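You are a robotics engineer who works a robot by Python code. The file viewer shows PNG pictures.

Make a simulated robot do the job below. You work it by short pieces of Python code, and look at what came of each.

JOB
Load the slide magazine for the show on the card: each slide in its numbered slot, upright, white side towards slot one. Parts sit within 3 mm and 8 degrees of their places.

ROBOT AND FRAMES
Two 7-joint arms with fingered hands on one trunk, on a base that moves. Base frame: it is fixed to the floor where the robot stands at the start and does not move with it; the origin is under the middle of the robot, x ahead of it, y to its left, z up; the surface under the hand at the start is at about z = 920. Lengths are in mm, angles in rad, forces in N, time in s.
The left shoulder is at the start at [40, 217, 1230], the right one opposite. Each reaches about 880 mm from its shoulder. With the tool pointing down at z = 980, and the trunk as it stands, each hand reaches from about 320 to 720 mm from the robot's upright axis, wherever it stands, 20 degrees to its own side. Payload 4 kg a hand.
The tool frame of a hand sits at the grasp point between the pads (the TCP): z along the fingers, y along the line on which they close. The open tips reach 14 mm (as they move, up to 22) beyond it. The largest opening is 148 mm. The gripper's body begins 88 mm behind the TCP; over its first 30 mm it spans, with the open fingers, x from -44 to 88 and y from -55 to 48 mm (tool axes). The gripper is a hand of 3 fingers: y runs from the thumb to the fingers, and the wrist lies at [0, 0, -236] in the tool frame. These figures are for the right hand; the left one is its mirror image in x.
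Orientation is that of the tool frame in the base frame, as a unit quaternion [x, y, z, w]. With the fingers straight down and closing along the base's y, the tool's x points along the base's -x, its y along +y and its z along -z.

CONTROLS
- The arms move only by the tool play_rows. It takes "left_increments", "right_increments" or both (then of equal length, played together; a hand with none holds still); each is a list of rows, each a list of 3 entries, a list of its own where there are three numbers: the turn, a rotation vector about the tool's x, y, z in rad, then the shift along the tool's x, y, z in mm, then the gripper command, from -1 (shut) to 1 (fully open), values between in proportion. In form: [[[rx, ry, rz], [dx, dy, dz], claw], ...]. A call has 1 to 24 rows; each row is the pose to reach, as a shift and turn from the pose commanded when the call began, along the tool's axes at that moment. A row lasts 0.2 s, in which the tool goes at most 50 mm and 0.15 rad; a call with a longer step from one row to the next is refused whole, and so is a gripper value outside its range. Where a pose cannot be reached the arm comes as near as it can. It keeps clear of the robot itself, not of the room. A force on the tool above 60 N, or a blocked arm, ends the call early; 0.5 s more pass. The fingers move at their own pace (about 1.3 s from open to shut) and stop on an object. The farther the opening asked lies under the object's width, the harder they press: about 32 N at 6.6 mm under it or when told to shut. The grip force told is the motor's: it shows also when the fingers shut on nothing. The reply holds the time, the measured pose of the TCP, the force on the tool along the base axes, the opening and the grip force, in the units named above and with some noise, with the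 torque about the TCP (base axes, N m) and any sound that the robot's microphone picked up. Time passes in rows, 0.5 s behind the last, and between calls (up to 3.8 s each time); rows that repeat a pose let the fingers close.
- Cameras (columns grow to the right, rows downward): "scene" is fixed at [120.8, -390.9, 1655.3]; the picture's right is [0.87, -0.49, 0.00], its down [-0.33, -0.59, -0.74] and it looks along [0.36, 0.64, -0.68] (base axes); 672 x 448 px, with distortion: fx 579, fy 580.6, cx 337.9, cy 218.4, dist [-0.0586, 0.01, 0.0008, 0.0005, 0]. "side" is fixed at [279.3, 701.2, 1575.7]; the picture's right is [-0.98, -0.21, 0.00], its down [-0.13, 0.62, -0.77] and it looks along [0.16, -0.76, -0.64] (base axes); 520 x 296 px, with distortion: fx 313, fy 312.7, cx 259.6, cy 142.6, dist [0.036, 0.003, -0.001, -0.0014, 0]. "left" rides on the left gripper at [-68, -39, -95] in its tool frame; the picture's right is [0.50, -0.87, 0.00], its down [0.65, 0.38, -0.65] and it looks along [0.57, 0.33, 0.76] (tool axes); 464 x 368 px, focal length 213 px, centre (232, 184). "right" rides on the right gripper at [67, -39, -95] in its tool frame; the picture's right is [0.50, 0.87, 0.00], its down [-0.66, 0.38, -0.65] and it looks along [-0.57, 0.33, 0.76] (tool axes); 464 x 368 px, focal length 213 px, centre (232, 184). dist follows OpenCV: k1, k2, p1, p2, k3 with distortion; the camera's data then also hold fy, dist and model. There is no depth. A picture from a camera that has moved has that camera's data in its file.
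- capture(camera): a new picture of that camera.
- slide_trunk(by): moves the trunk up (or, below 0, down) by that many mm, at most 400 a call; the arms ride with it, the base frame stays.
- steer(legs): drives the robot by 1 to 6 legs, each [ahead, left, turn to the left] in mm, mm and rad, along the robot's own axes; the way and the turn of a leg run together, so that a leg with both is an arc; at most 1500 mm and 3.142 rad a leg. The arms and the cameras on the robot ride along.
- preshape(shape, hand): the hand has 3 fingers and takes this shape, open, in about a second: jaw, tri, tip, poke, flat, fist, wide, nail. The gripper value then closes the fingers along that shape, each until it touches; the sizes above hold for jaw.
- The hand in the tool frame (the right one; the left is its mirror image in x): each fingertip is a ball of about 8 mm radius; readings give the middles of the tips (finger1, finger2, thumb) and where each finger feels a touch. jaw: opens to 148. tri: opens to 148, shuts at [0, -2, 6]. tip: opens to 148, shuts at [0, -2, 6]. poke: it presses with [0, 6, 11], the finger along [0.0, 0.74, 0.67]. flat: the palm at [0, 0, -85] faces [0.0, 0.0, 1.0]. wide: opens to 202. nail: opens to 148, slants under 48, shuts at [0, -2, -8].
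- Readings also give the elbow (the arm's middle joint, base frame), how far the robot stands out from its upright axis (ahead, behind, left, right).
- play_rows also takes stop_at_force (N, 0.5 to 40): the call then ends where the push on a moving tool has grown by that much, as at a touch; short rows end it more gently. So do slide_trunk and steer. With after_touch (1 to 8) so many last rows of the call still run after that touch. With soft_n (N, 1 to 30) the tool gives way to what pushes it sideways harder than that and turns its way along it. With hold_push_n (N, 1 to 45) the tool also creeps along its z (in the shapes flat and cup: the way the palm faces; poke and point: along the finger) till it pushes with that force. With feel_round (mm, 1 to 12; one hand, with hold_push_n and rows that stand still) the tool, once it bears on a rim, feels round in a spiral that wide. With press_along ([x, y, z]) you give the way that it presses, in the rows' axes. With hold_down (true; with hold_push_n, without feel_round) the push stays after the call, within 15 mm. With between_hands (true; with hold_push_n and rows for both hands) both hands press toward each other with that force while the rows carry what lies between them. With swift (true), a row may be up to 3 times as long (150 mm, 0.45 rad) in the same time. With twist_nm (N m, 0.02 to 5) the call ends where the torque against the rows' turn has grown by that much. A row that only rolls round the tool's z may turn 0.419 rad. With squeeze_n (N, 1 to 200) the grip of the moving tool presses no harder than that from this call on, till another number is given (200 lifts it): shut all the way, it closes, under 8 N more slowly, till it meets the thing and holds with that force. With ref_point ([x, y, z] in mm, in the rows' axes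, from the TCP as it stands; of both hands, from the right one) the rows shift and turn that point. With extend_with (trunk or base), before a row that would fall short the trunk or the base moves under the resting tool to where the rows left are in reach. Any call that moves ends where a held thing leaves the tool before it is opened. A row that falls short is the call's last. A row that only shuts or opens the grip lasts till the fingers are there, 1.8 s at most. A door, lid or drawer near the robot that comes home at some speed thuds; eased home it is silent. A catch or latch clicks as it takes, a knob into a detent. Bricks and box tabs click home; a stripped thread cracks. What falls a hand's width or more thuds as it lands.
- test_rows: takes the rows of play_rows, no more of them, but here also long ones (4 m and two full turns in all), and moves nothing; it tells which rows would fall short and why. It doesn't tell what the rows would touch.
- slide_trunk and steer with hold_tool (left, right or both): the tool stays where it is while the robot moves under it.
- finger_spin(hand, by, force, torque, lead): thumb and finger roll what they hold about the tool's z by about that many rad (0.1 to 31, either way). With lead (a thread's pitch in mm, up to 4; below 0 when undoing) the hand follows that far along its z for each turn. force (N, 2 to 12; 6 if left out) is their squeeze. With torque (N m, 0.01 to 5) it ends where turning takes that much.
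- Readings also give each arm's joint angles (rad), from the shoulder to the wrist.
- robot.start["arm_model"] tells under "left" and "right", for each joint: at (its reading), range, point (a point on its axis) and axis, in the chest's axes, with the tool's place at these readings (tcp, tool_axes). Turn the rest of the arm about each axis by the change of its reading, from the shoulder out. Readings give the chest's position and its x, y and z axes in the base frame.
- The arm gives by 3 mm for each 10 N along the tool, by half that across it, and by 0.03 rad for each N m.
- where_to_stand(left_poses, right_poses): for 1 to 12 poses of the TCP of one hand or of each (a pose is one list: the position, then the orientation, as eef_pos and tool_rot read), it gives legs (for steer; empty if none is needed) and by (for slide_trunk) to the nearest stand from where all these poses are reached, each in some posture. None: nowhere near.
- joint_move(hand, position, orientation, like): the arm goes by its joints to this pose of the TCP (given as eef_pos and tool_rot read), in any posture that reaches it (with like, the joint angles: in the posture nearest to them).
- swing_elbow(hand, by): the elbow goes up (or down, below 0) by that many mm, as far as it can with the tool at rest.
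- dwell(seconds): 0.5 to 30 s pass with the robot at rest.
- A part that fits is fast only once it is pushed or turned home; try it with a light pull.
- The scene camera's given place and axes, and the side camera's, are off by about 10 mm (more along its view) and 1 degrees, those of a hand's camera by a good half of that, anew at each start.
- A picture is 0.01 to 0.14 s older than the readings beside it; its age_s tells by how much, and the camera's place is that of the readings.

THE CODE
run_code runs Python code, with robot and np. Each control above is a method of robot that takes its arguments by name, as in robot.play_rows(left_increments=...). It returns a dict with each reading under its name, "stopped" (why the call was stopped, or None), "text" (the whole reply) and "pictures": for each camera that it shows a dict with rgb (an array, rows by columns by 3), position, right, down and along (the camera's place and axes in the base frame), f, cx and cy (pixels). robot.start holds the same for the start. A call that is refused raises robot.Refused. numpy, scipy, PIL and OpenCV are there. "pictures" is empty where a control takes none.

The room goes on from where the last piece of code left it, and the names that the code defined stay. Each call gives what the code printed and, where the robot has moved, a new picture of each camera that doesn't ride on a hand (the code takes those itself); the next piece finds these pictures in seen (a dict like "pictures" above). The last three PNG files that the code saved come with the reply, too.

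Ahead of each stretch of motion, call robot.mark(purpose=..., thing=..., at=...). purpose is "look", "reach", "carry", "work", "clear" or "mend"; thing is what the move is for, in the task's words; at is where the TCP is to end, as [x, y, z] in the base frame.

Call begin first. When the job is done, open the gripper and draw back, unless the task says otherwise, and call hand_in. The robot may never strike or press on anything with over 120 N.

Request:
begin()

```text
The code runs in /workdir/runs/start0.
clock: 0.0
left_eef_pos: [280.3, 261.3, 1197.5]
left_tool_rot: [-0.001, 1.0, -0.001, 0.0]
left_contact_force: [-0.2, 0.4, 0.1]
left_moment: [0.02, -0.02, 0.0]
left_opening: 148.0
left_finger_force: 0.1
left_shape: jaw
left_fingertips: [[-71.7, 41.3, 5.6], [70.7, 40.9, 5.9], [-0.1, -81.9, 5.9]]
left_joint angles: [-0.34, 2.185, 0.909, 2.342, -1.389, 1.784, -1.005]
left_elbow: [132.5, 500.6, 1441.3]
right_eef_pos: [443.5, -94.7, 1203.8]
right_tool_rot: [0.0, 1.0, 0.0, -0.001]
right_contact_force: [0.3, -0.3, 0.3]
right_moment: [0.0, 0.01, 0.0]
right_opening: 148.0
right_finger_force: 0.2
right_shape: jaw
right_fingertips: [[70.9, 40.4, 5.6], [-70.9, 41.2, 5.4], [0.0, -82.4, 6.3]]
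right_joint angles: [1.993, 0.459, -1.475, 1.737, -1.932, 2.218, 2.124]
right_elbow: [350.4, -353.1, 1373.2]
trunk travel left (down, up): [-400.0, 106.0]
robot x, y, heading: [-1.6, 2.0, -0.005]
stands out: [525.0, 276.0, 577.0, 414.0]
chest position: [4.4, 0.9, 1229.6]
chest axes: [[1.0, 0.0, -0.0036], [0.0, 1.0, -0.0008], [0.0036, 0.0008, 1.0]]
at 0 s; pictures: scene, side
```

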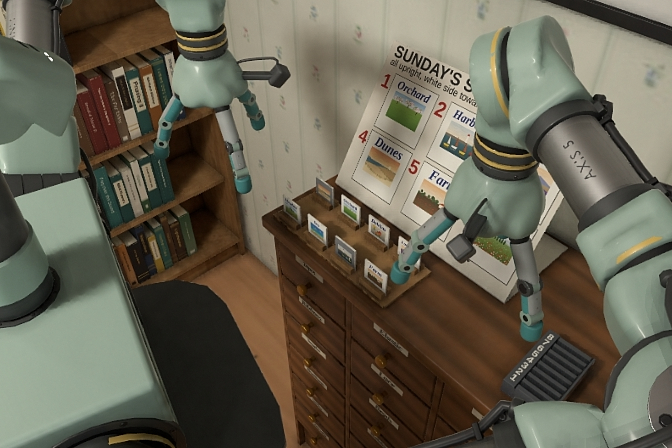

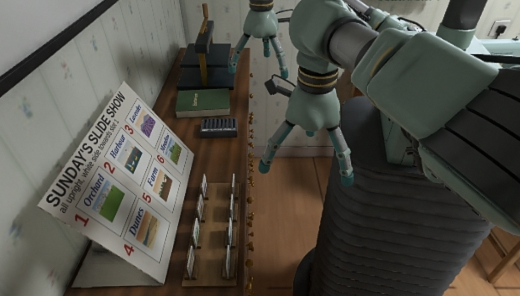

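```python
import numpy as np, cv2, os
from PIL import Image
print(robot.start.keys())
print(robot.start['arm_model'])
def up(img,name,s=3,box=None):
    a=img if box is None else img[box[1]:box[3],box[0]:box[2]]
    Image.fromarray(a).resize((int(a.shape[1]*s),int(a.shape[0]*s)),Image.LANCZOS).save(name)
P={}
for c in ['scene','side','left','right']:
    r=robot.capture(camera=c)
    P[c]=r['pictures'][c]
    print(c,{k:v for k,v in P[c].items() if k!='rgb'})
up(P['left']['rgb'],'l.png',2.5); up(P['right']['rgb'],'r.png',2.5); up(P['scene']['rgb'],'s.png',4,(260,30,620,420))
print(os.getcwd())
```

```text
dict_keys(['stopped', 'text', 'clock', 'left_eef_pos', 'left_tool_rot', 'left_contact_force', 'left_moment', 'left_opening', 'left_finger_force', 'left_shape', 'left_fingertips', 'left_joint angles', 'left_elbow', 'right_eef_pos', 'right_tool_rot', 'right_contact_force', 'right_moment', 'right_opening', 'right_finger_force', 'right_shape', 'right_fingertips', 'right_joint angles', 'right_elbow', 'trunk travel left (down, up)', 'robot x, y, heading', 'stands out', 'chest position', 'chest axes', 'pictures', 'arm_model'])
{'left': {'at': [-0.33982, 2.18568, 0.90949, 2.34188, -1.38946, 1.78408, -1.00601], 'range': [[-1.15192, 2.96706], [-0.40143, 2.56563], [-2.56563, 2.56563], [0.03491, 2.51327], [-2.86234, 2.86234], [-2.86234, 2.86234], [-3.00197, 3.00197]], 'point': [[35.5, 145.4, 1.1], [35.5, 215.5, 1.1], [56.4, 305.0, 60.9], [128.8, 500.0, 212.5], [188.3, 428.5, 224.8], [270.6, 259.3, 208.0], [270.9, 259.3, 153.0]], 'axis': [[0.0, -1.0, -0.0008], [0.944, 0.0003, -0.3299], [-0.1903, -0.8164, -0.5452], [0.5796, 0.3548, -0.7336], [-0.4357, 0.8957, 0.089], [0.4592, 0.7317, 0.5037], [-0.0069, -0.0005, 1.0]], 'slides': [False, False, False, False, False, False, False], 'tcp':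 [272.2, 259.4, -27.7], 'tool_axes': [[-1.0, -0.0011, -0.0069], [-0.0011, 1.0, 0.0005], [0.0069, 0.0005, -1.0]]}, 'right': {'at': [1.99369, 0.45815, -1.47498, 1.73625, -1.93208, 2.21901, 2.12337], 'range': [[-1.15192, 2.96706], [-0.40143, 2.56563], [-2.56563, 2.56563], [0.03491, 2.51327], [-2.86234, 2.86234], [-2.86234, 2.86234], [-3.00197, 3.00197]], 'point': [[35.5, -147.4, 0.8], [35.5, -217.6, 0.8], [125.0, -266.1, 41.4], [344.6, -352.4, 144.3], [390.3, -276.4, 174.9], [432.2, -96.3, 213.6], [432.5, -96.2, 158.6]], 'axis': [[0.0, -1.0, -0.0008], [0.4137, 0.0008, -0.9104], [0.8165, -0.4426, 0.3707], [-0.4504, -0.0865, 0.8886], [0.2219, 0.9532, 0.2053], [-0.4517, 0.7379, -0.5015], [0.0055, 0.0016, -1.0]], 'slides': [False, False, False, False, False, False, False], 'tcp': [433.5, -96.0, -22.1], 'tool_axes': [[-1.0, 0.0, -0.0055], [0.0, 1.0, 0.0016], [0.0055, 0.0016, -1.0]]}}
scene {'position': array([ 120.8, -390.9, 1655.3]), 'right': array([ 0.8695, -0.4939,  0.    ]), 'down': array([-0.3335, -0.5872, -0.7375]), 'along': array([ 0.3643,  0.6413, -0.6753]), 'f': 579.0, 'cx': 337.9, 'cy': 218.4, 'fy': 580.6, 'dist': array([-0.0586,  0.01  ,  0.0008,  0.0005,  0.    ]), 'model': 'radial', 'age_s': 0.032}
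side {'position': array([ 279.3,  701.2, 1575.7]), 'right': array([-0.9783, -0.2074,  0.    ]), 'down': array([-0.1317,  0.6214, -0.7723]), 'along': array([ 0.1602, -0.7556, -0.6352]), 'f': 313.0, 'cx': 259.6, 'cy': 142.6, 'fy': 312.7, 'dist': array([ 0.036 ,  0.003 , -0.001 , -0.0014,  0.    ]), 'model': 'radial', 'age_s': 0.045}
left {'position': array([ 347.8,  222.4, 1291.8]), 'right': array([-4.991e-01, -8.665e-01,  7.000e-04]), 'down': array([-0.6551,  0.3779,  0.6542]), 'along': array([-0.5671,  0.3261, -0.7563]), 'f': 213.2, 'cx': 232.0, 'cy': 184.0, 'age_s': 0.029}
right {'position': array([ 376.8, -133.6, 1298.4]), 'right': array([-0.5004,  0.8658,  0.0022]), 'down': array([0.6565, 0.3779, 0.6528]), 'along': array([ 0.5644,  0.3282, -0.7576]), 'f': 213.2, 'cx': 232.0, 'cy': 184.0, 'age_s': 0.032}
/workdir/runs/start0
at 0 s; pictures: l.png, r.png, s.png
```

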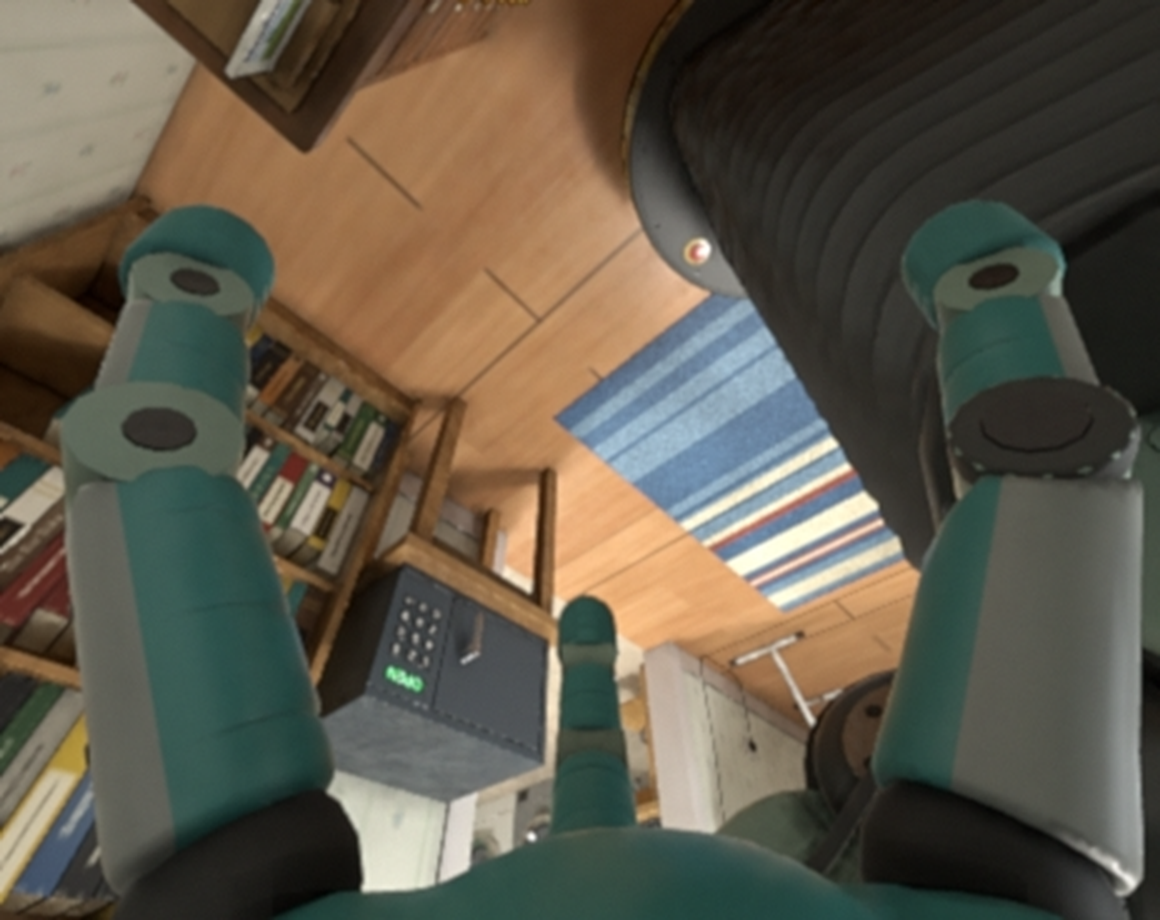

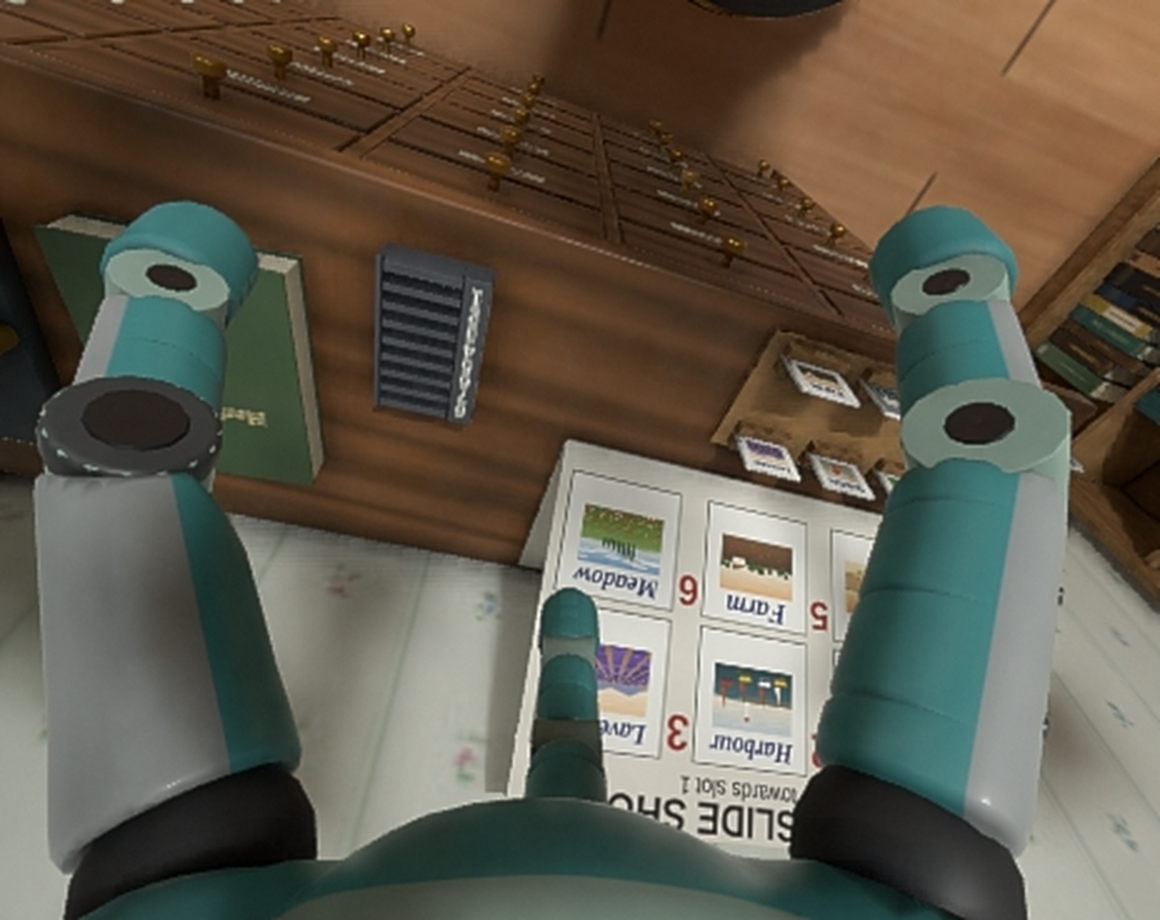

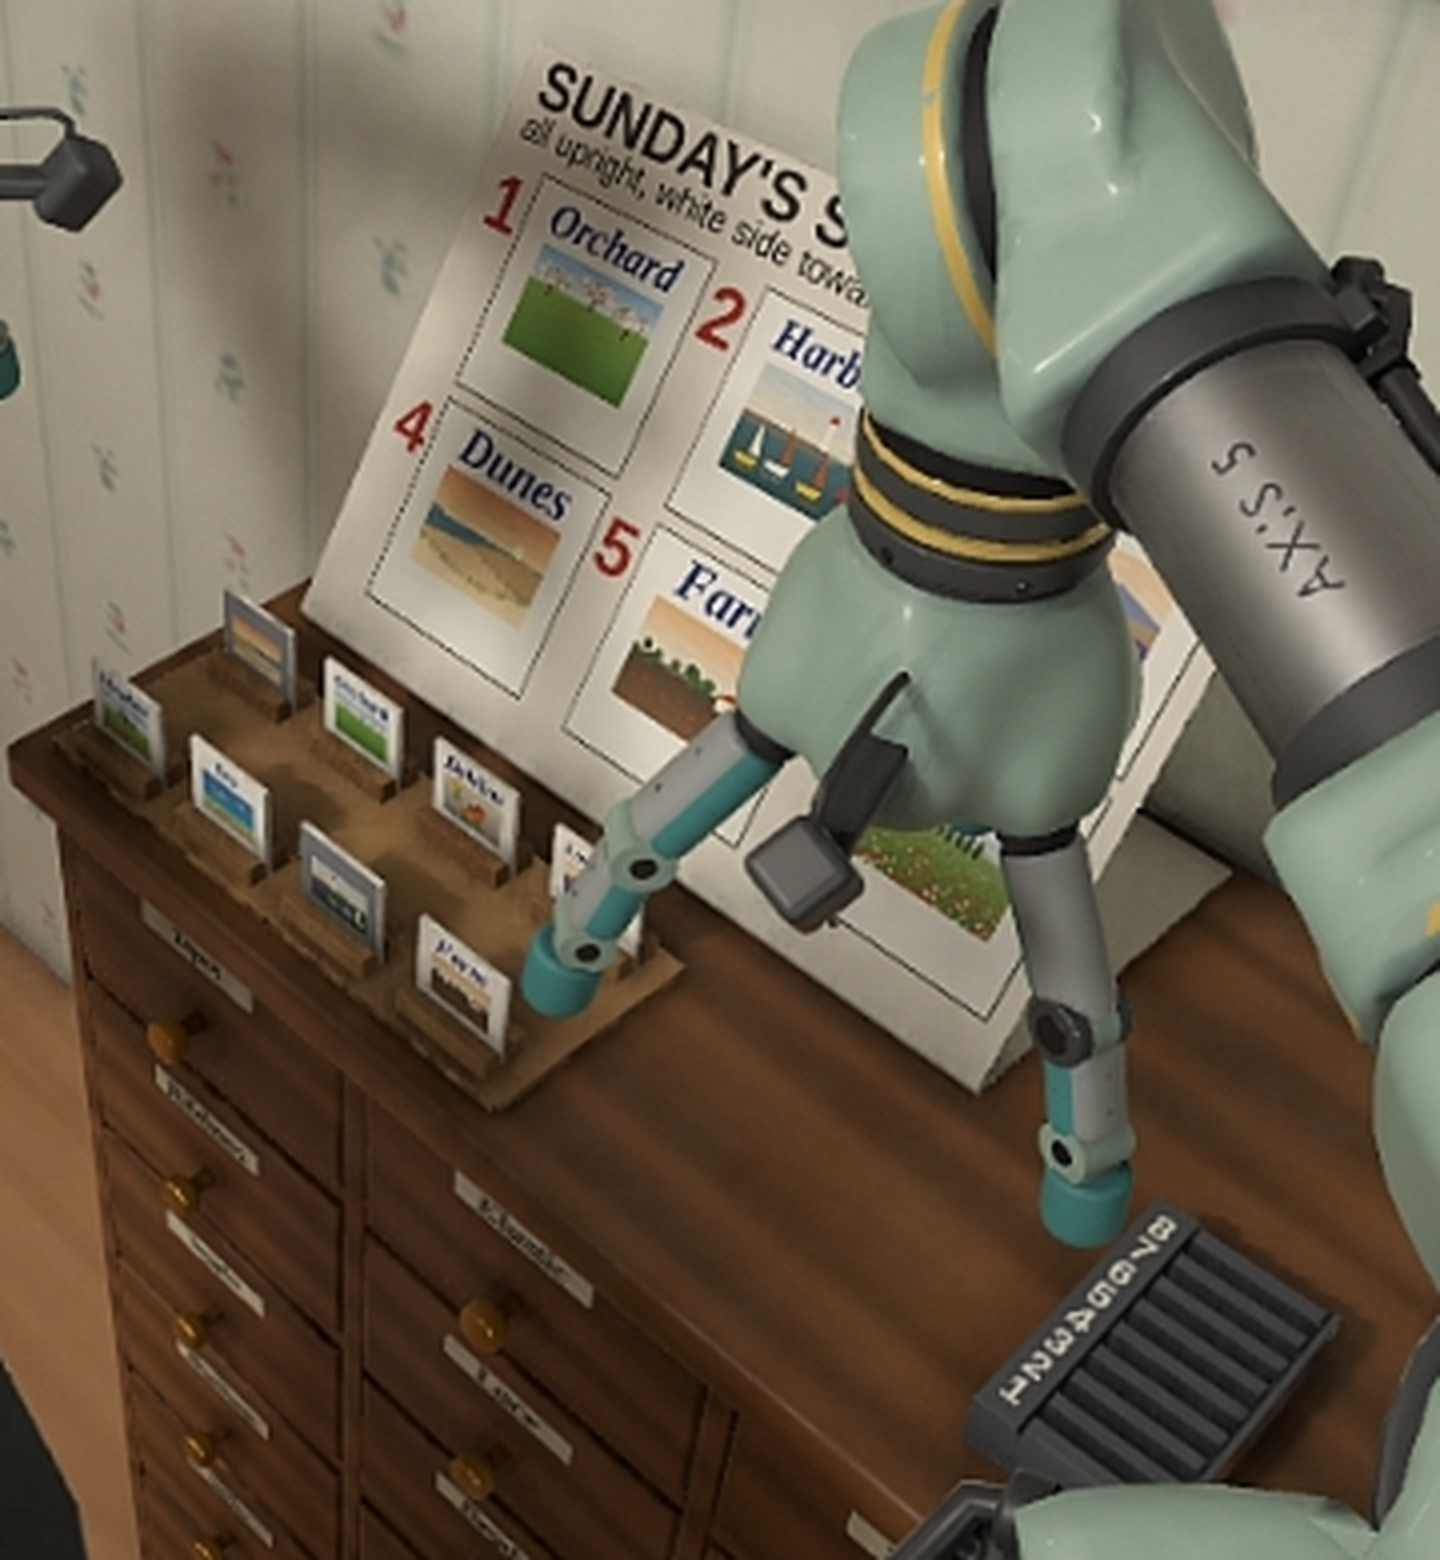

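```python
def avg(c,n=8):
    L=[robot.capture(camera=c)['pictures'][c] for i in range(n)]
    p=dict(L[-1]); p['rgb']=np.clip(np.mean([l['rgb'].astype(float) for l in L],0),0,255).astype(np.uint8)
    for k in ['position','right','down','along']:
        p[k]=np.mean([l[k] for l in L],0)
    return p
for c in ['scene','side','right','left']:
    P[c]=avg(c)
P0=dict(P)
def up(img,name,s=3,box=None,gain=1.0,grid=0):
    a=img if box is None else img[box[1]:box[3],box[0]:box[2]]
    a=np.clip(a.astype(float)*gain,0,255).astype(np.uint8)
    b=cv2.resize(a,None,fx=s,fy=s,interpolation=cv2.INTER_CUBIC)
    if grid:
        x0,y0=(0,0) if box is None else box[:2]
        for x in range((x0//grid+1)*grid,x0+a.shape[1],grid):
            X=int((x-x0+.5)*s); cv2.line(b,(X,0),(X,10),(255,255,0),1); cv2.putText(b,str(x),(X-12,22),0,0.4,(255,255,0),1)
        for y in range((y0//grid+1)*grid,y0+a.shape[0],grid):
            Y=int((y-y0+.5)*s); cv2.line(b,(0,Y),(10,Y),(255,255,0),1); cv2.putText(b,str(y),(12,Y+4),0,0.4,(255,255,0),1)
    Image.fromarray(b).save(name)
up(P['scene']['rgb'],'s.png',8,(265,165,440,315),1.3,10)
up(P['side']['rgb'],'d.png',6,(130,90,280,296),1.5,10)
up(P['right']['rgb'],'r.png',5,(135,85,380,215),1.3,10)
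```

```text
at 0 s; pictures: s.png, d.png, r.png
```

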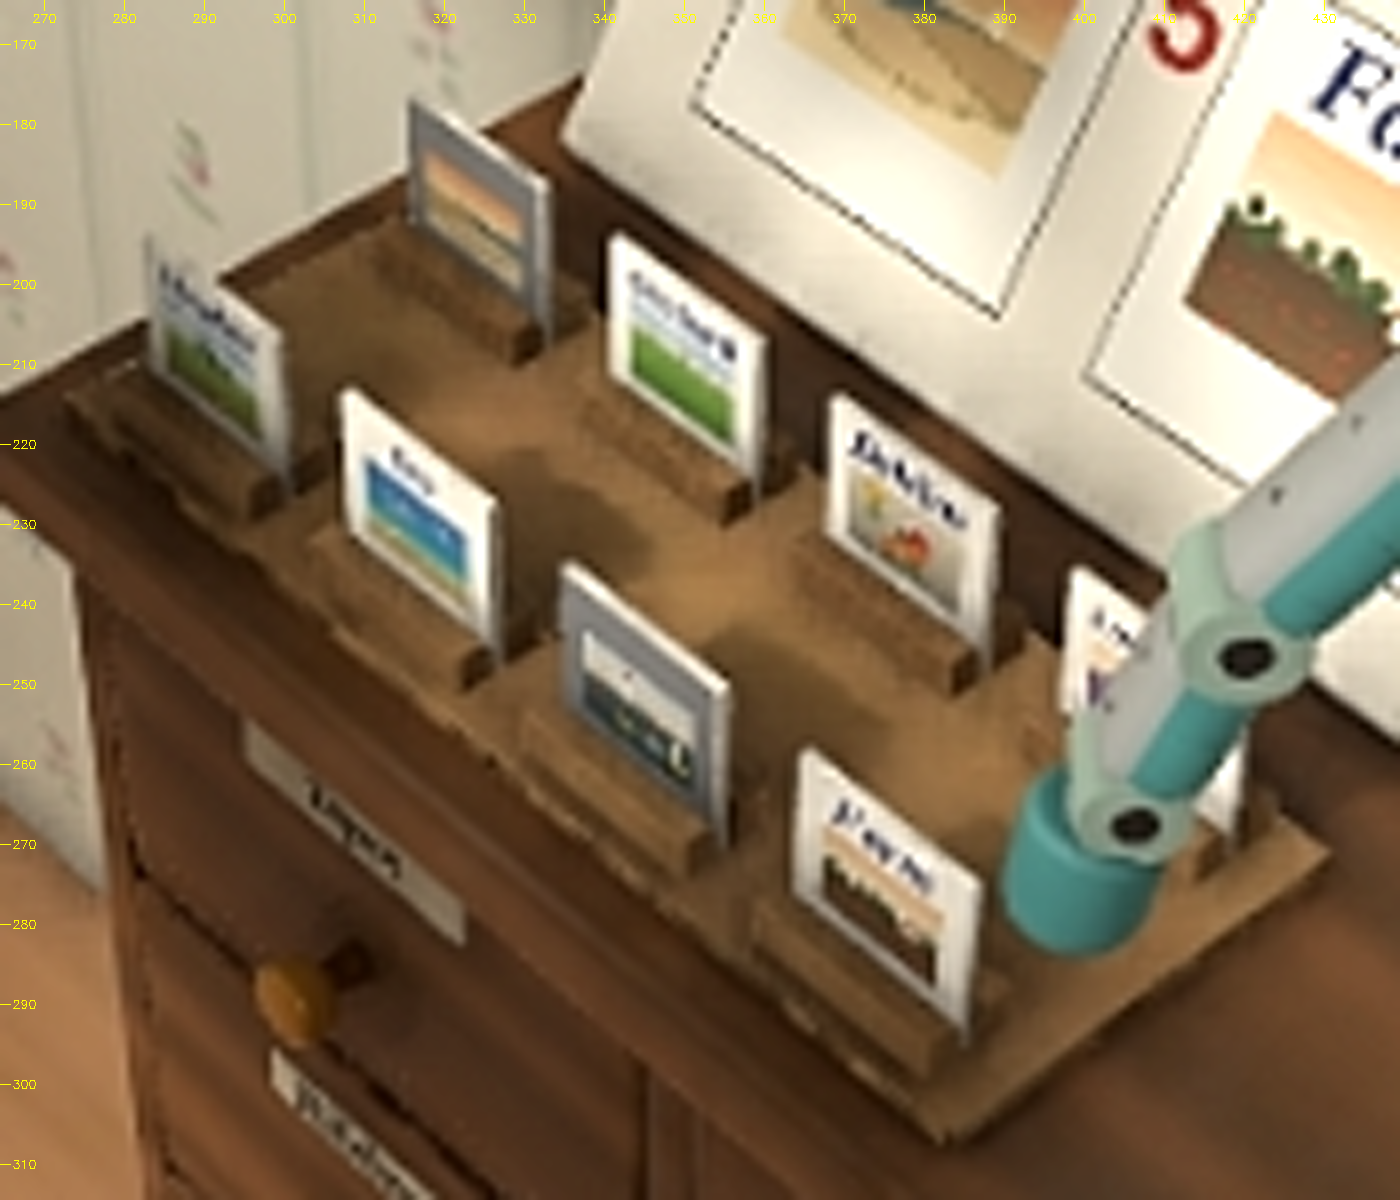

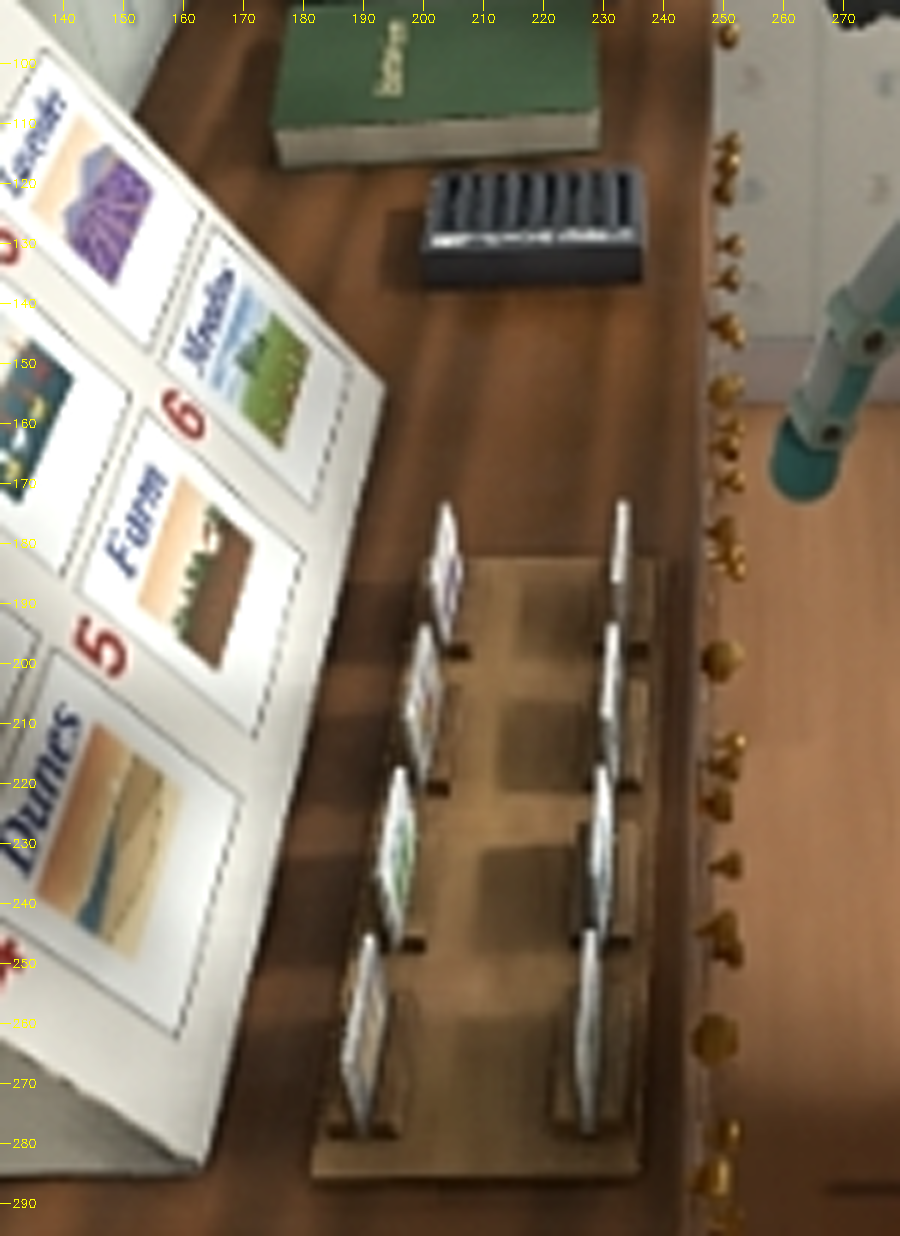

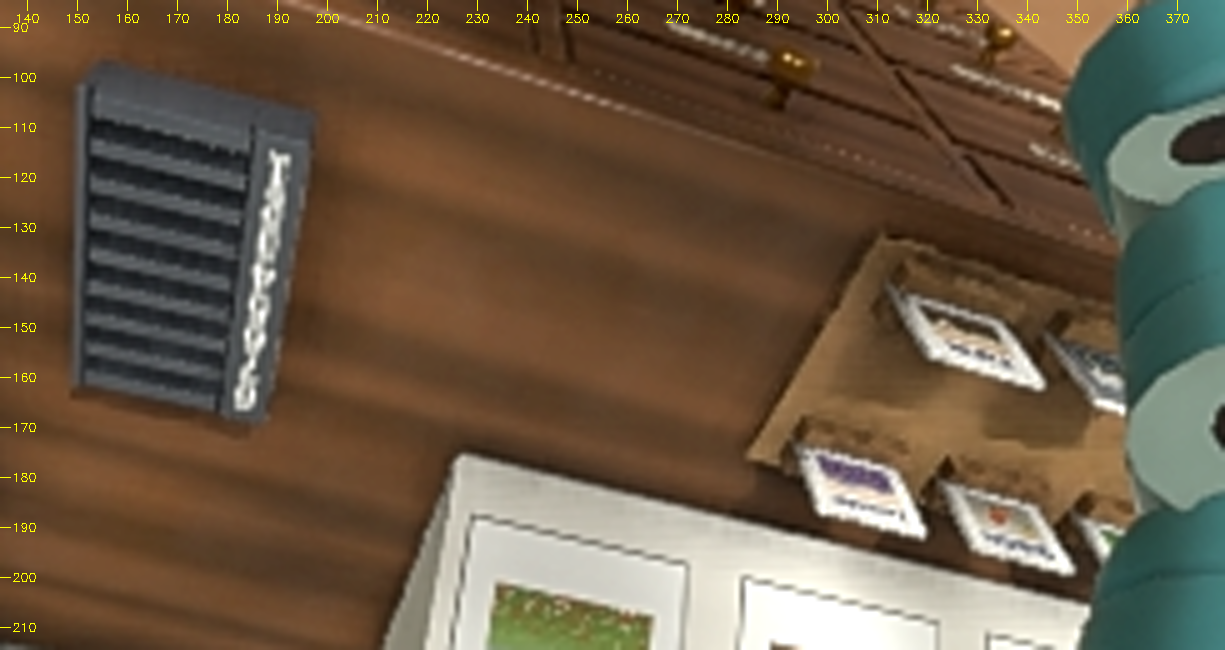

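```python
from scipy.spatial.transform import Rotation as Rot
from scipy.optimize import least_squares
np.set_printoptions(precision=2,suppress=True,linewidth=160)
def Rcam(p): 
    M=np.array([p['right'],p['down'],p['along']]); u,s,vt=np.linalg.svd(M); return u@vt
def K(p): return np.array([[p['f'],0,p['cx']],[0,p.get('fy',p['f']),p['cy']],[0,0,1.]])
def proj(p,X):
    X=np.atleast_2d(np.array(X,float)); Y=(X-p['position'])@Rcam(p).T
    x=Y[:,0]/Y[:,2]; y=Y[:,1]/Y[:,2]
    if 'dist' in p:
        k1,k2,p1,p2,k3=p['dist']; r2=x*x+y*y; d=1+k1*r2+k2*r2**2+k3*r2**3
        x,y=x*d+2*p1*x*y+p2*(r2+2*x*x), y*d+p1*(r2+2*y*y)+2*p2*x*y
    return np.c_[p['f']*x+p['cx'],p.get('fy',p['f'])*y+p['cy']]
def ray(p,uv):
    n=cv2.undistortPoints(np.array(uv,float).reshape(1,1,2),K(p),np.array(p.get('dist',np.zeros(5)),float)).ravel()
    d=Rcam(p).T@np.r_[n,1]; return d/np.linalg.norm(d)
def onz(p,uv,z):
    d=ray(p,uv); return p['position']+d*(z-p['position'][2])/d[2]
def tri(obs):
    A=np.zeros((3,3));b=np.zeros(3)
    for p,uv in obs:
        d=ray(p,uv);M=np.eye(3)-np.outer(d,d);A+=M;b+=M@p['position']
    X=np.linalg.solve(A,b)
    return X,[ (proj(p,X)[0]-uv).round(1).tolist() for p,uv in obs]
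def z2(x0,y0,s): return lambda x,y:(x0+x/s-.5,y0+y/s-.5)
S=z2(265,165,8);D=z2(130,90,6);Rr=z2(135,85,5)
sc,sd,rc=P['scene'],P['side'],P['right']
pts={'farm_tr':[(sc,S(980,878)),(sd,D(623,502)),(rc,Rr(920,356))],
'farm_tl':[(sc,S(806,750)),(rc,Rr(1045,386))],
'harb_tr':[(sc,S(727,683)),(sd,D(612,625))],
'bay_tr':[(sc,S(497,500)),(sd,D(602,767))],
'mead_tr':[(sc,S(284,335)),(sd,D(590,930))],
'dunes_tr':[(sc,S(549,182)),(sd,D(370,935))],
'orch_tr':[(sc,S(766,338)),(sd,D(400,768))],
'dahl_tr':[(sc,S(998,509)),(sd,D(425,625))],
'dahl_tl':[(sc,S(837,396)),(rc,Rr(1075,573))],
'lav_tl':[(sc,S(1078,568)),(rc,Rr(926,537))],
'lav_tr':[(sd,D(446,502)),(rc,Rr(822,517))],
'board_nr':[(sc,S(947,1132)),(sd,D(657,558)),(rc,Rr(882,235))],
'board_fr':[(sc,S(1330,852)),(rc,Rr(748,457))],
'card_br':[(sc,(260+980/4-.5,30+1090/4-.5)),(sd,D(385,385)),(rc,Rr(460,455))],
'card_bl':[(sc,S(563,140)),(sd,D(205,1165))],
'mag_far_left':[(sc,(260+1165/4-.5,30+1203/4-.5)),(sd,D(422,250)),(rc,Rr(263,425))],
'mag_far_right':[(sc,(260+1338/4-.5,30+1322/4-.5)),(sd,D(436,170)),(rc,Rr(72,392))],
}
for k,o in pts.items(): print(k,*tri(o))
up(P['scene']['rgb'],'s.png',10,(490,320,610,420),1.8,10)
up(P['side']['rgb'],'d.png',16,(190,108,250,148),2.2,10)
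up(P['right']['rgb'],'r.png',12,(140,90,210,180),1.8,10)
```

```text
farm_tr [486.16 113.17 963.97] [[-6.0, 2.0], [-2.8, -1.7], [-1.3, -0.4]]
farm_tl [ 454.78  113.7  1022.28] [[-0.0, -0.5], [-0.2, -0.4]]
harb_tr [471.67 184.13 961.35] [[-4.8, 2.9], [-3.2, -1.8]]
bay_tr [455.86 256.68 961.22] [[-5.1, 2.9], [-3.7, -2.0]]
mead_tr [439.87 328.32 961.22] [[-5.1, 2.7], [-4.2, -2.2]]
dunes_tr [518.81 345.79 960.36] [[-4.7, 3.0], [-4.1, -2.3]]
orch_tr [534.66 272.83 960.7 ] [[-4.6, 3.1], [-3.6, -2.1]]
dahl_tr [550.29 199.91 960.91] [[-4.3, 3.0], [-3.0, -1.8]]
dahl_tl [ 508.11  189.92 1024.56] [[-0.5, 1.3], [0.1, 1.2]]
lav_tl [ 507.43  104.16 1050.29] [[-0.2, 0.7], [0.1, 0.7]]
lav_tr [558.98 135.34 966.68] [[-1.3, -0.7], [1.0, -1.6]]
board_nr [472.42  97.92 911.27] [[-5.6, 1.1], [-1.4, -1.0], [-2.5, 0.9]]
board_fr [ 512.48   33.47 1042.9 ] [[-1.5, -2.3], [-2.1, -1.5]]
card_br [649.91   5.23 911.7 ] [[-6.1, 1.3], [-2.1, -1.3], [-2.0, -0.4]]
card_bl [561.48 415.03 907.36] [[-4.3, 2.7], [-4.1, -2.4]]
mag_far_left [659.78 -84.2  934.12] [[-6.0, 0.7], [-2.1, -1.2], [-2.1, -1.2]]
mag_far_right [ 677.86 -157.69  936.58] [[-4.3, 0.3], [-2.0, -1.2], [-1.1, -2.2]]
at 0 s; pictures: s.png, d.png, r.png
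```

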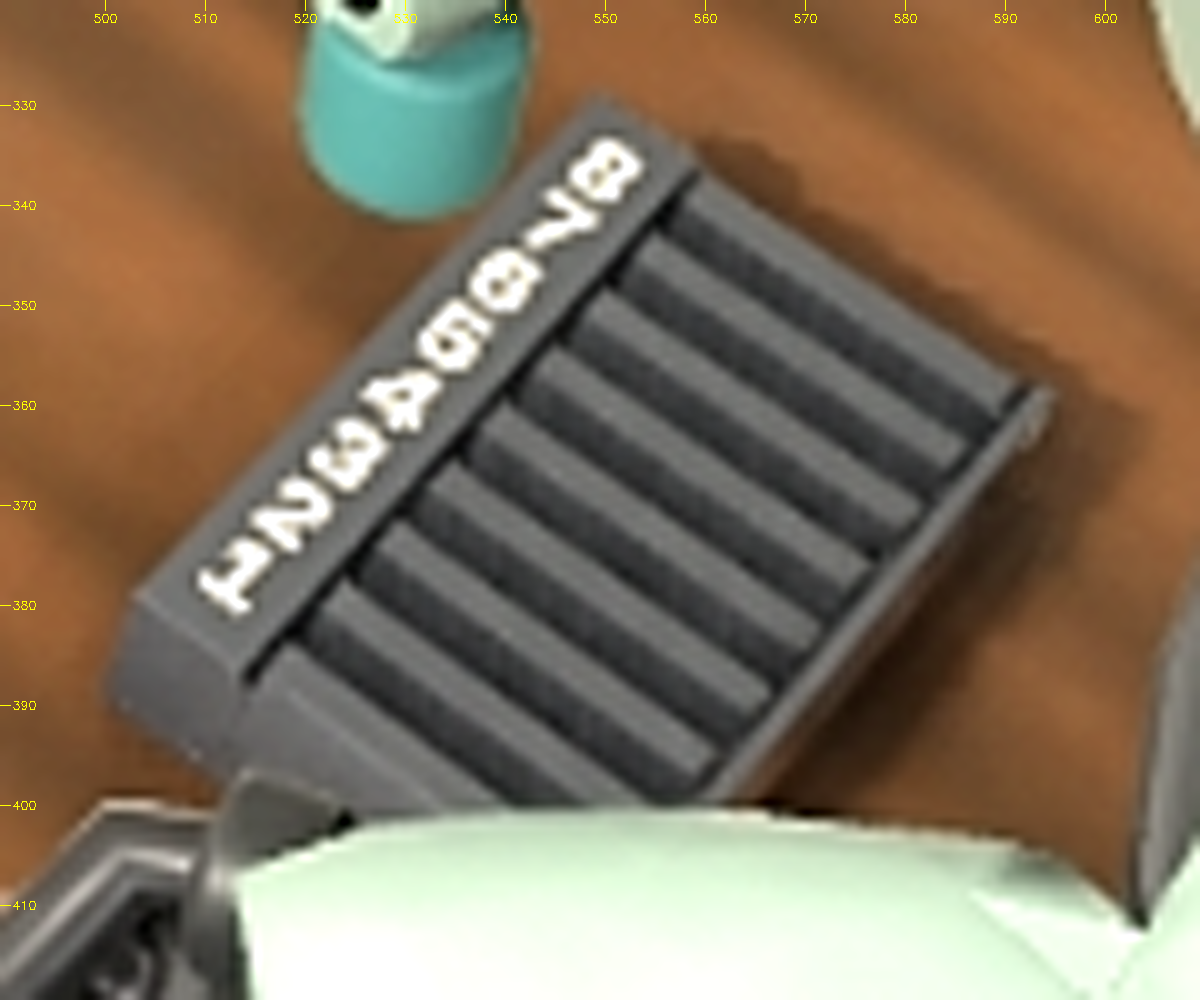

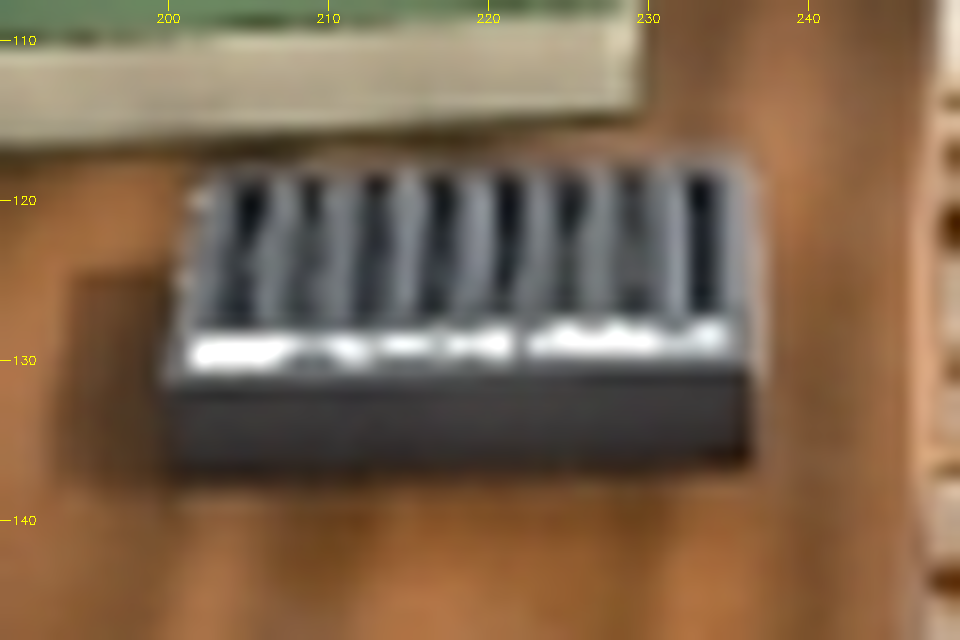

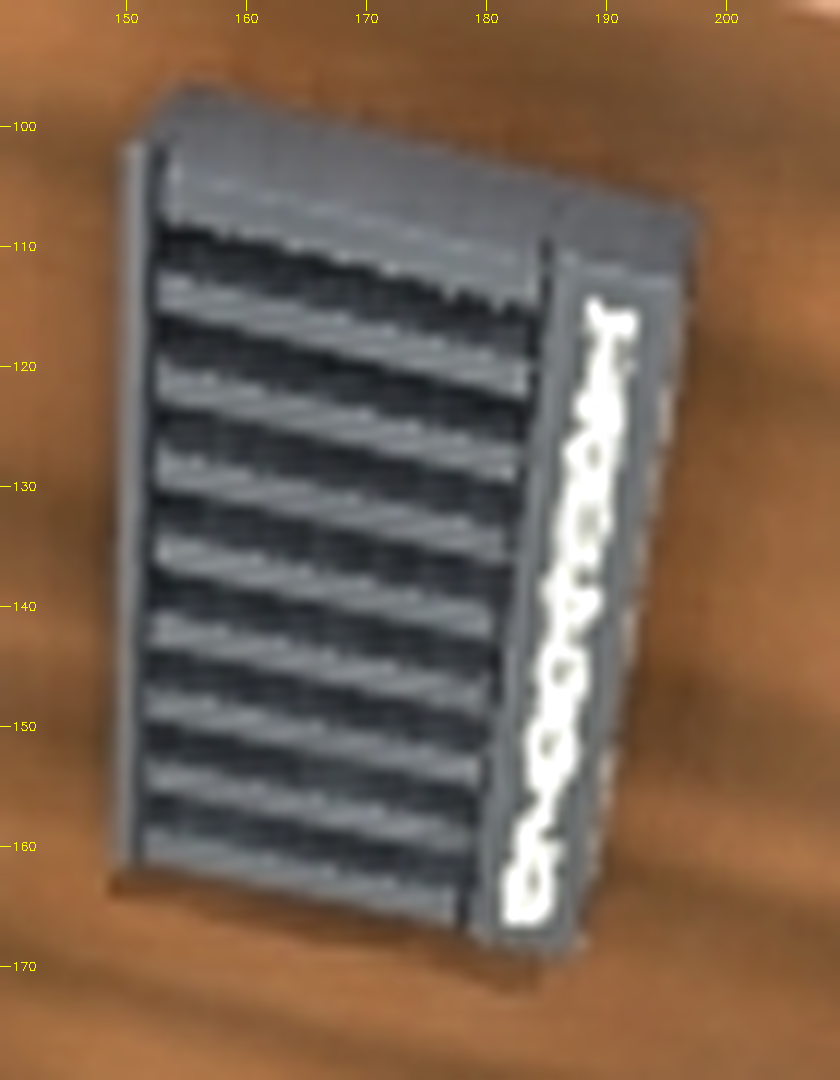

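```python
st=robot.dwell if False else None
r0=robot.capture(camera='scene')
print(r0.keys())
def tips_world(r,h):
    R=Rot.from_quat(r[h+'_tool_rot']).as_matrix(); return np.array(r[h+'_eef_pos'])+np.array(r[h+'_fingertips'])@R.T
for h in ['left','right']:
    T=tips_world(robot.start,h); print(h,T,proj(sc,T),proj(sd,T),proj(P[h],T),sep='\n')
th=np.radians(12.3); n=np.array([np.cos(th),np.sin(th),0]); v=np.array([-np.sin(th),np.cos(th),0]); ez=np.array([0,0,1.])
def Rdown(yaw):  # tool y along heading yaw
    y=np.array([np.cos(yaw),np.sin(yaw),0]); z=-ez; return np.c_[np.cross(y,z),y,z]
def pose(p,yaw): return list(map(float,p))+Rot.from_matrix(Rdown(yaw)).as_quat().tolist()
poses=[pose([435,352,965],th+np.pi),pose([514,370,965],th),pose([530,296,965],th+np.pi),pose([466,208,965],th),pose([560,155,965],th+np.pi),pose([481,137,965],th+np.pi),pose([570,-145,975],th+np.pi),pose([640,-130,975],th+np.pi)]
print(robot.where_to_stand(right_poses=poses)['text'])
print(robot.where_to_stand(left_poses=poses)['text'])
for nm,uv,z in [('shelf corner floor',(245,255),0),('shelf front left',(125,293),0),('cab top corner',(262,218),918),('base edge',(200,283),250),('base edge2',(283,410),250),('wall floor',(275,277),0)]:
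    print(nm,onz(sc,uv,z))
up(sc['rgb'],'s.png',2,None,1.3,50); up(sd['rgb'],'d.png',2.6,None,1.5,50)
```

```text
dict_keys(['stopped', 'text', 'taken', 'pictures'])
left
[[ 351.92  302.73 1191.82]
 [ 209.52  302.05 1191.52]
 [ 280.56  179.39 1191.76]]
[[240.89 120.5 ]
 [145.12 149.59]
 [226.05 182.05]]
[[266.12 164.69]
 [348.23 176.52]
 [312.08 128.92]]
[[ 78.26 103.1 ]
 [231.93 249.16]
 [383.22 103.54]]
right
[[ 372.59  -54.3  1198.34]
 [ 514.39  -53.5  1198.26]
 [ 443.49 -177.1  1197.5 ]]
[[387.37 270.57]
 [489.45 225.09]
 [516.39 325.31]]
[[284.44  70.32]
 [232.36  65.45]
 [266.83  49.68]]
[[383.25 102.27]
 [232.32 249.49]
 [ 79.77 101.7 ]]
legs: [[75.0, 225.0, 0.0], [0.0, 0.0, 0.262]]
by: 0.0
legs: [[150.0, -150.0, 0.0]]
by: 0.0
shelf corner floor [ 587.33 1176.69    0.  ]
shelf front left [ 117.35 1216.47    0.  ]
cab top corner [394.39 381.08 918.  ]
base edge [341.64 896.04 250.  ]
base edge2 [381.2  362.73 250.  ]
wall floor [ 641.78 1012.43    0.  ]
at 0 s; pictures: scene, side, s.png, d.png
```

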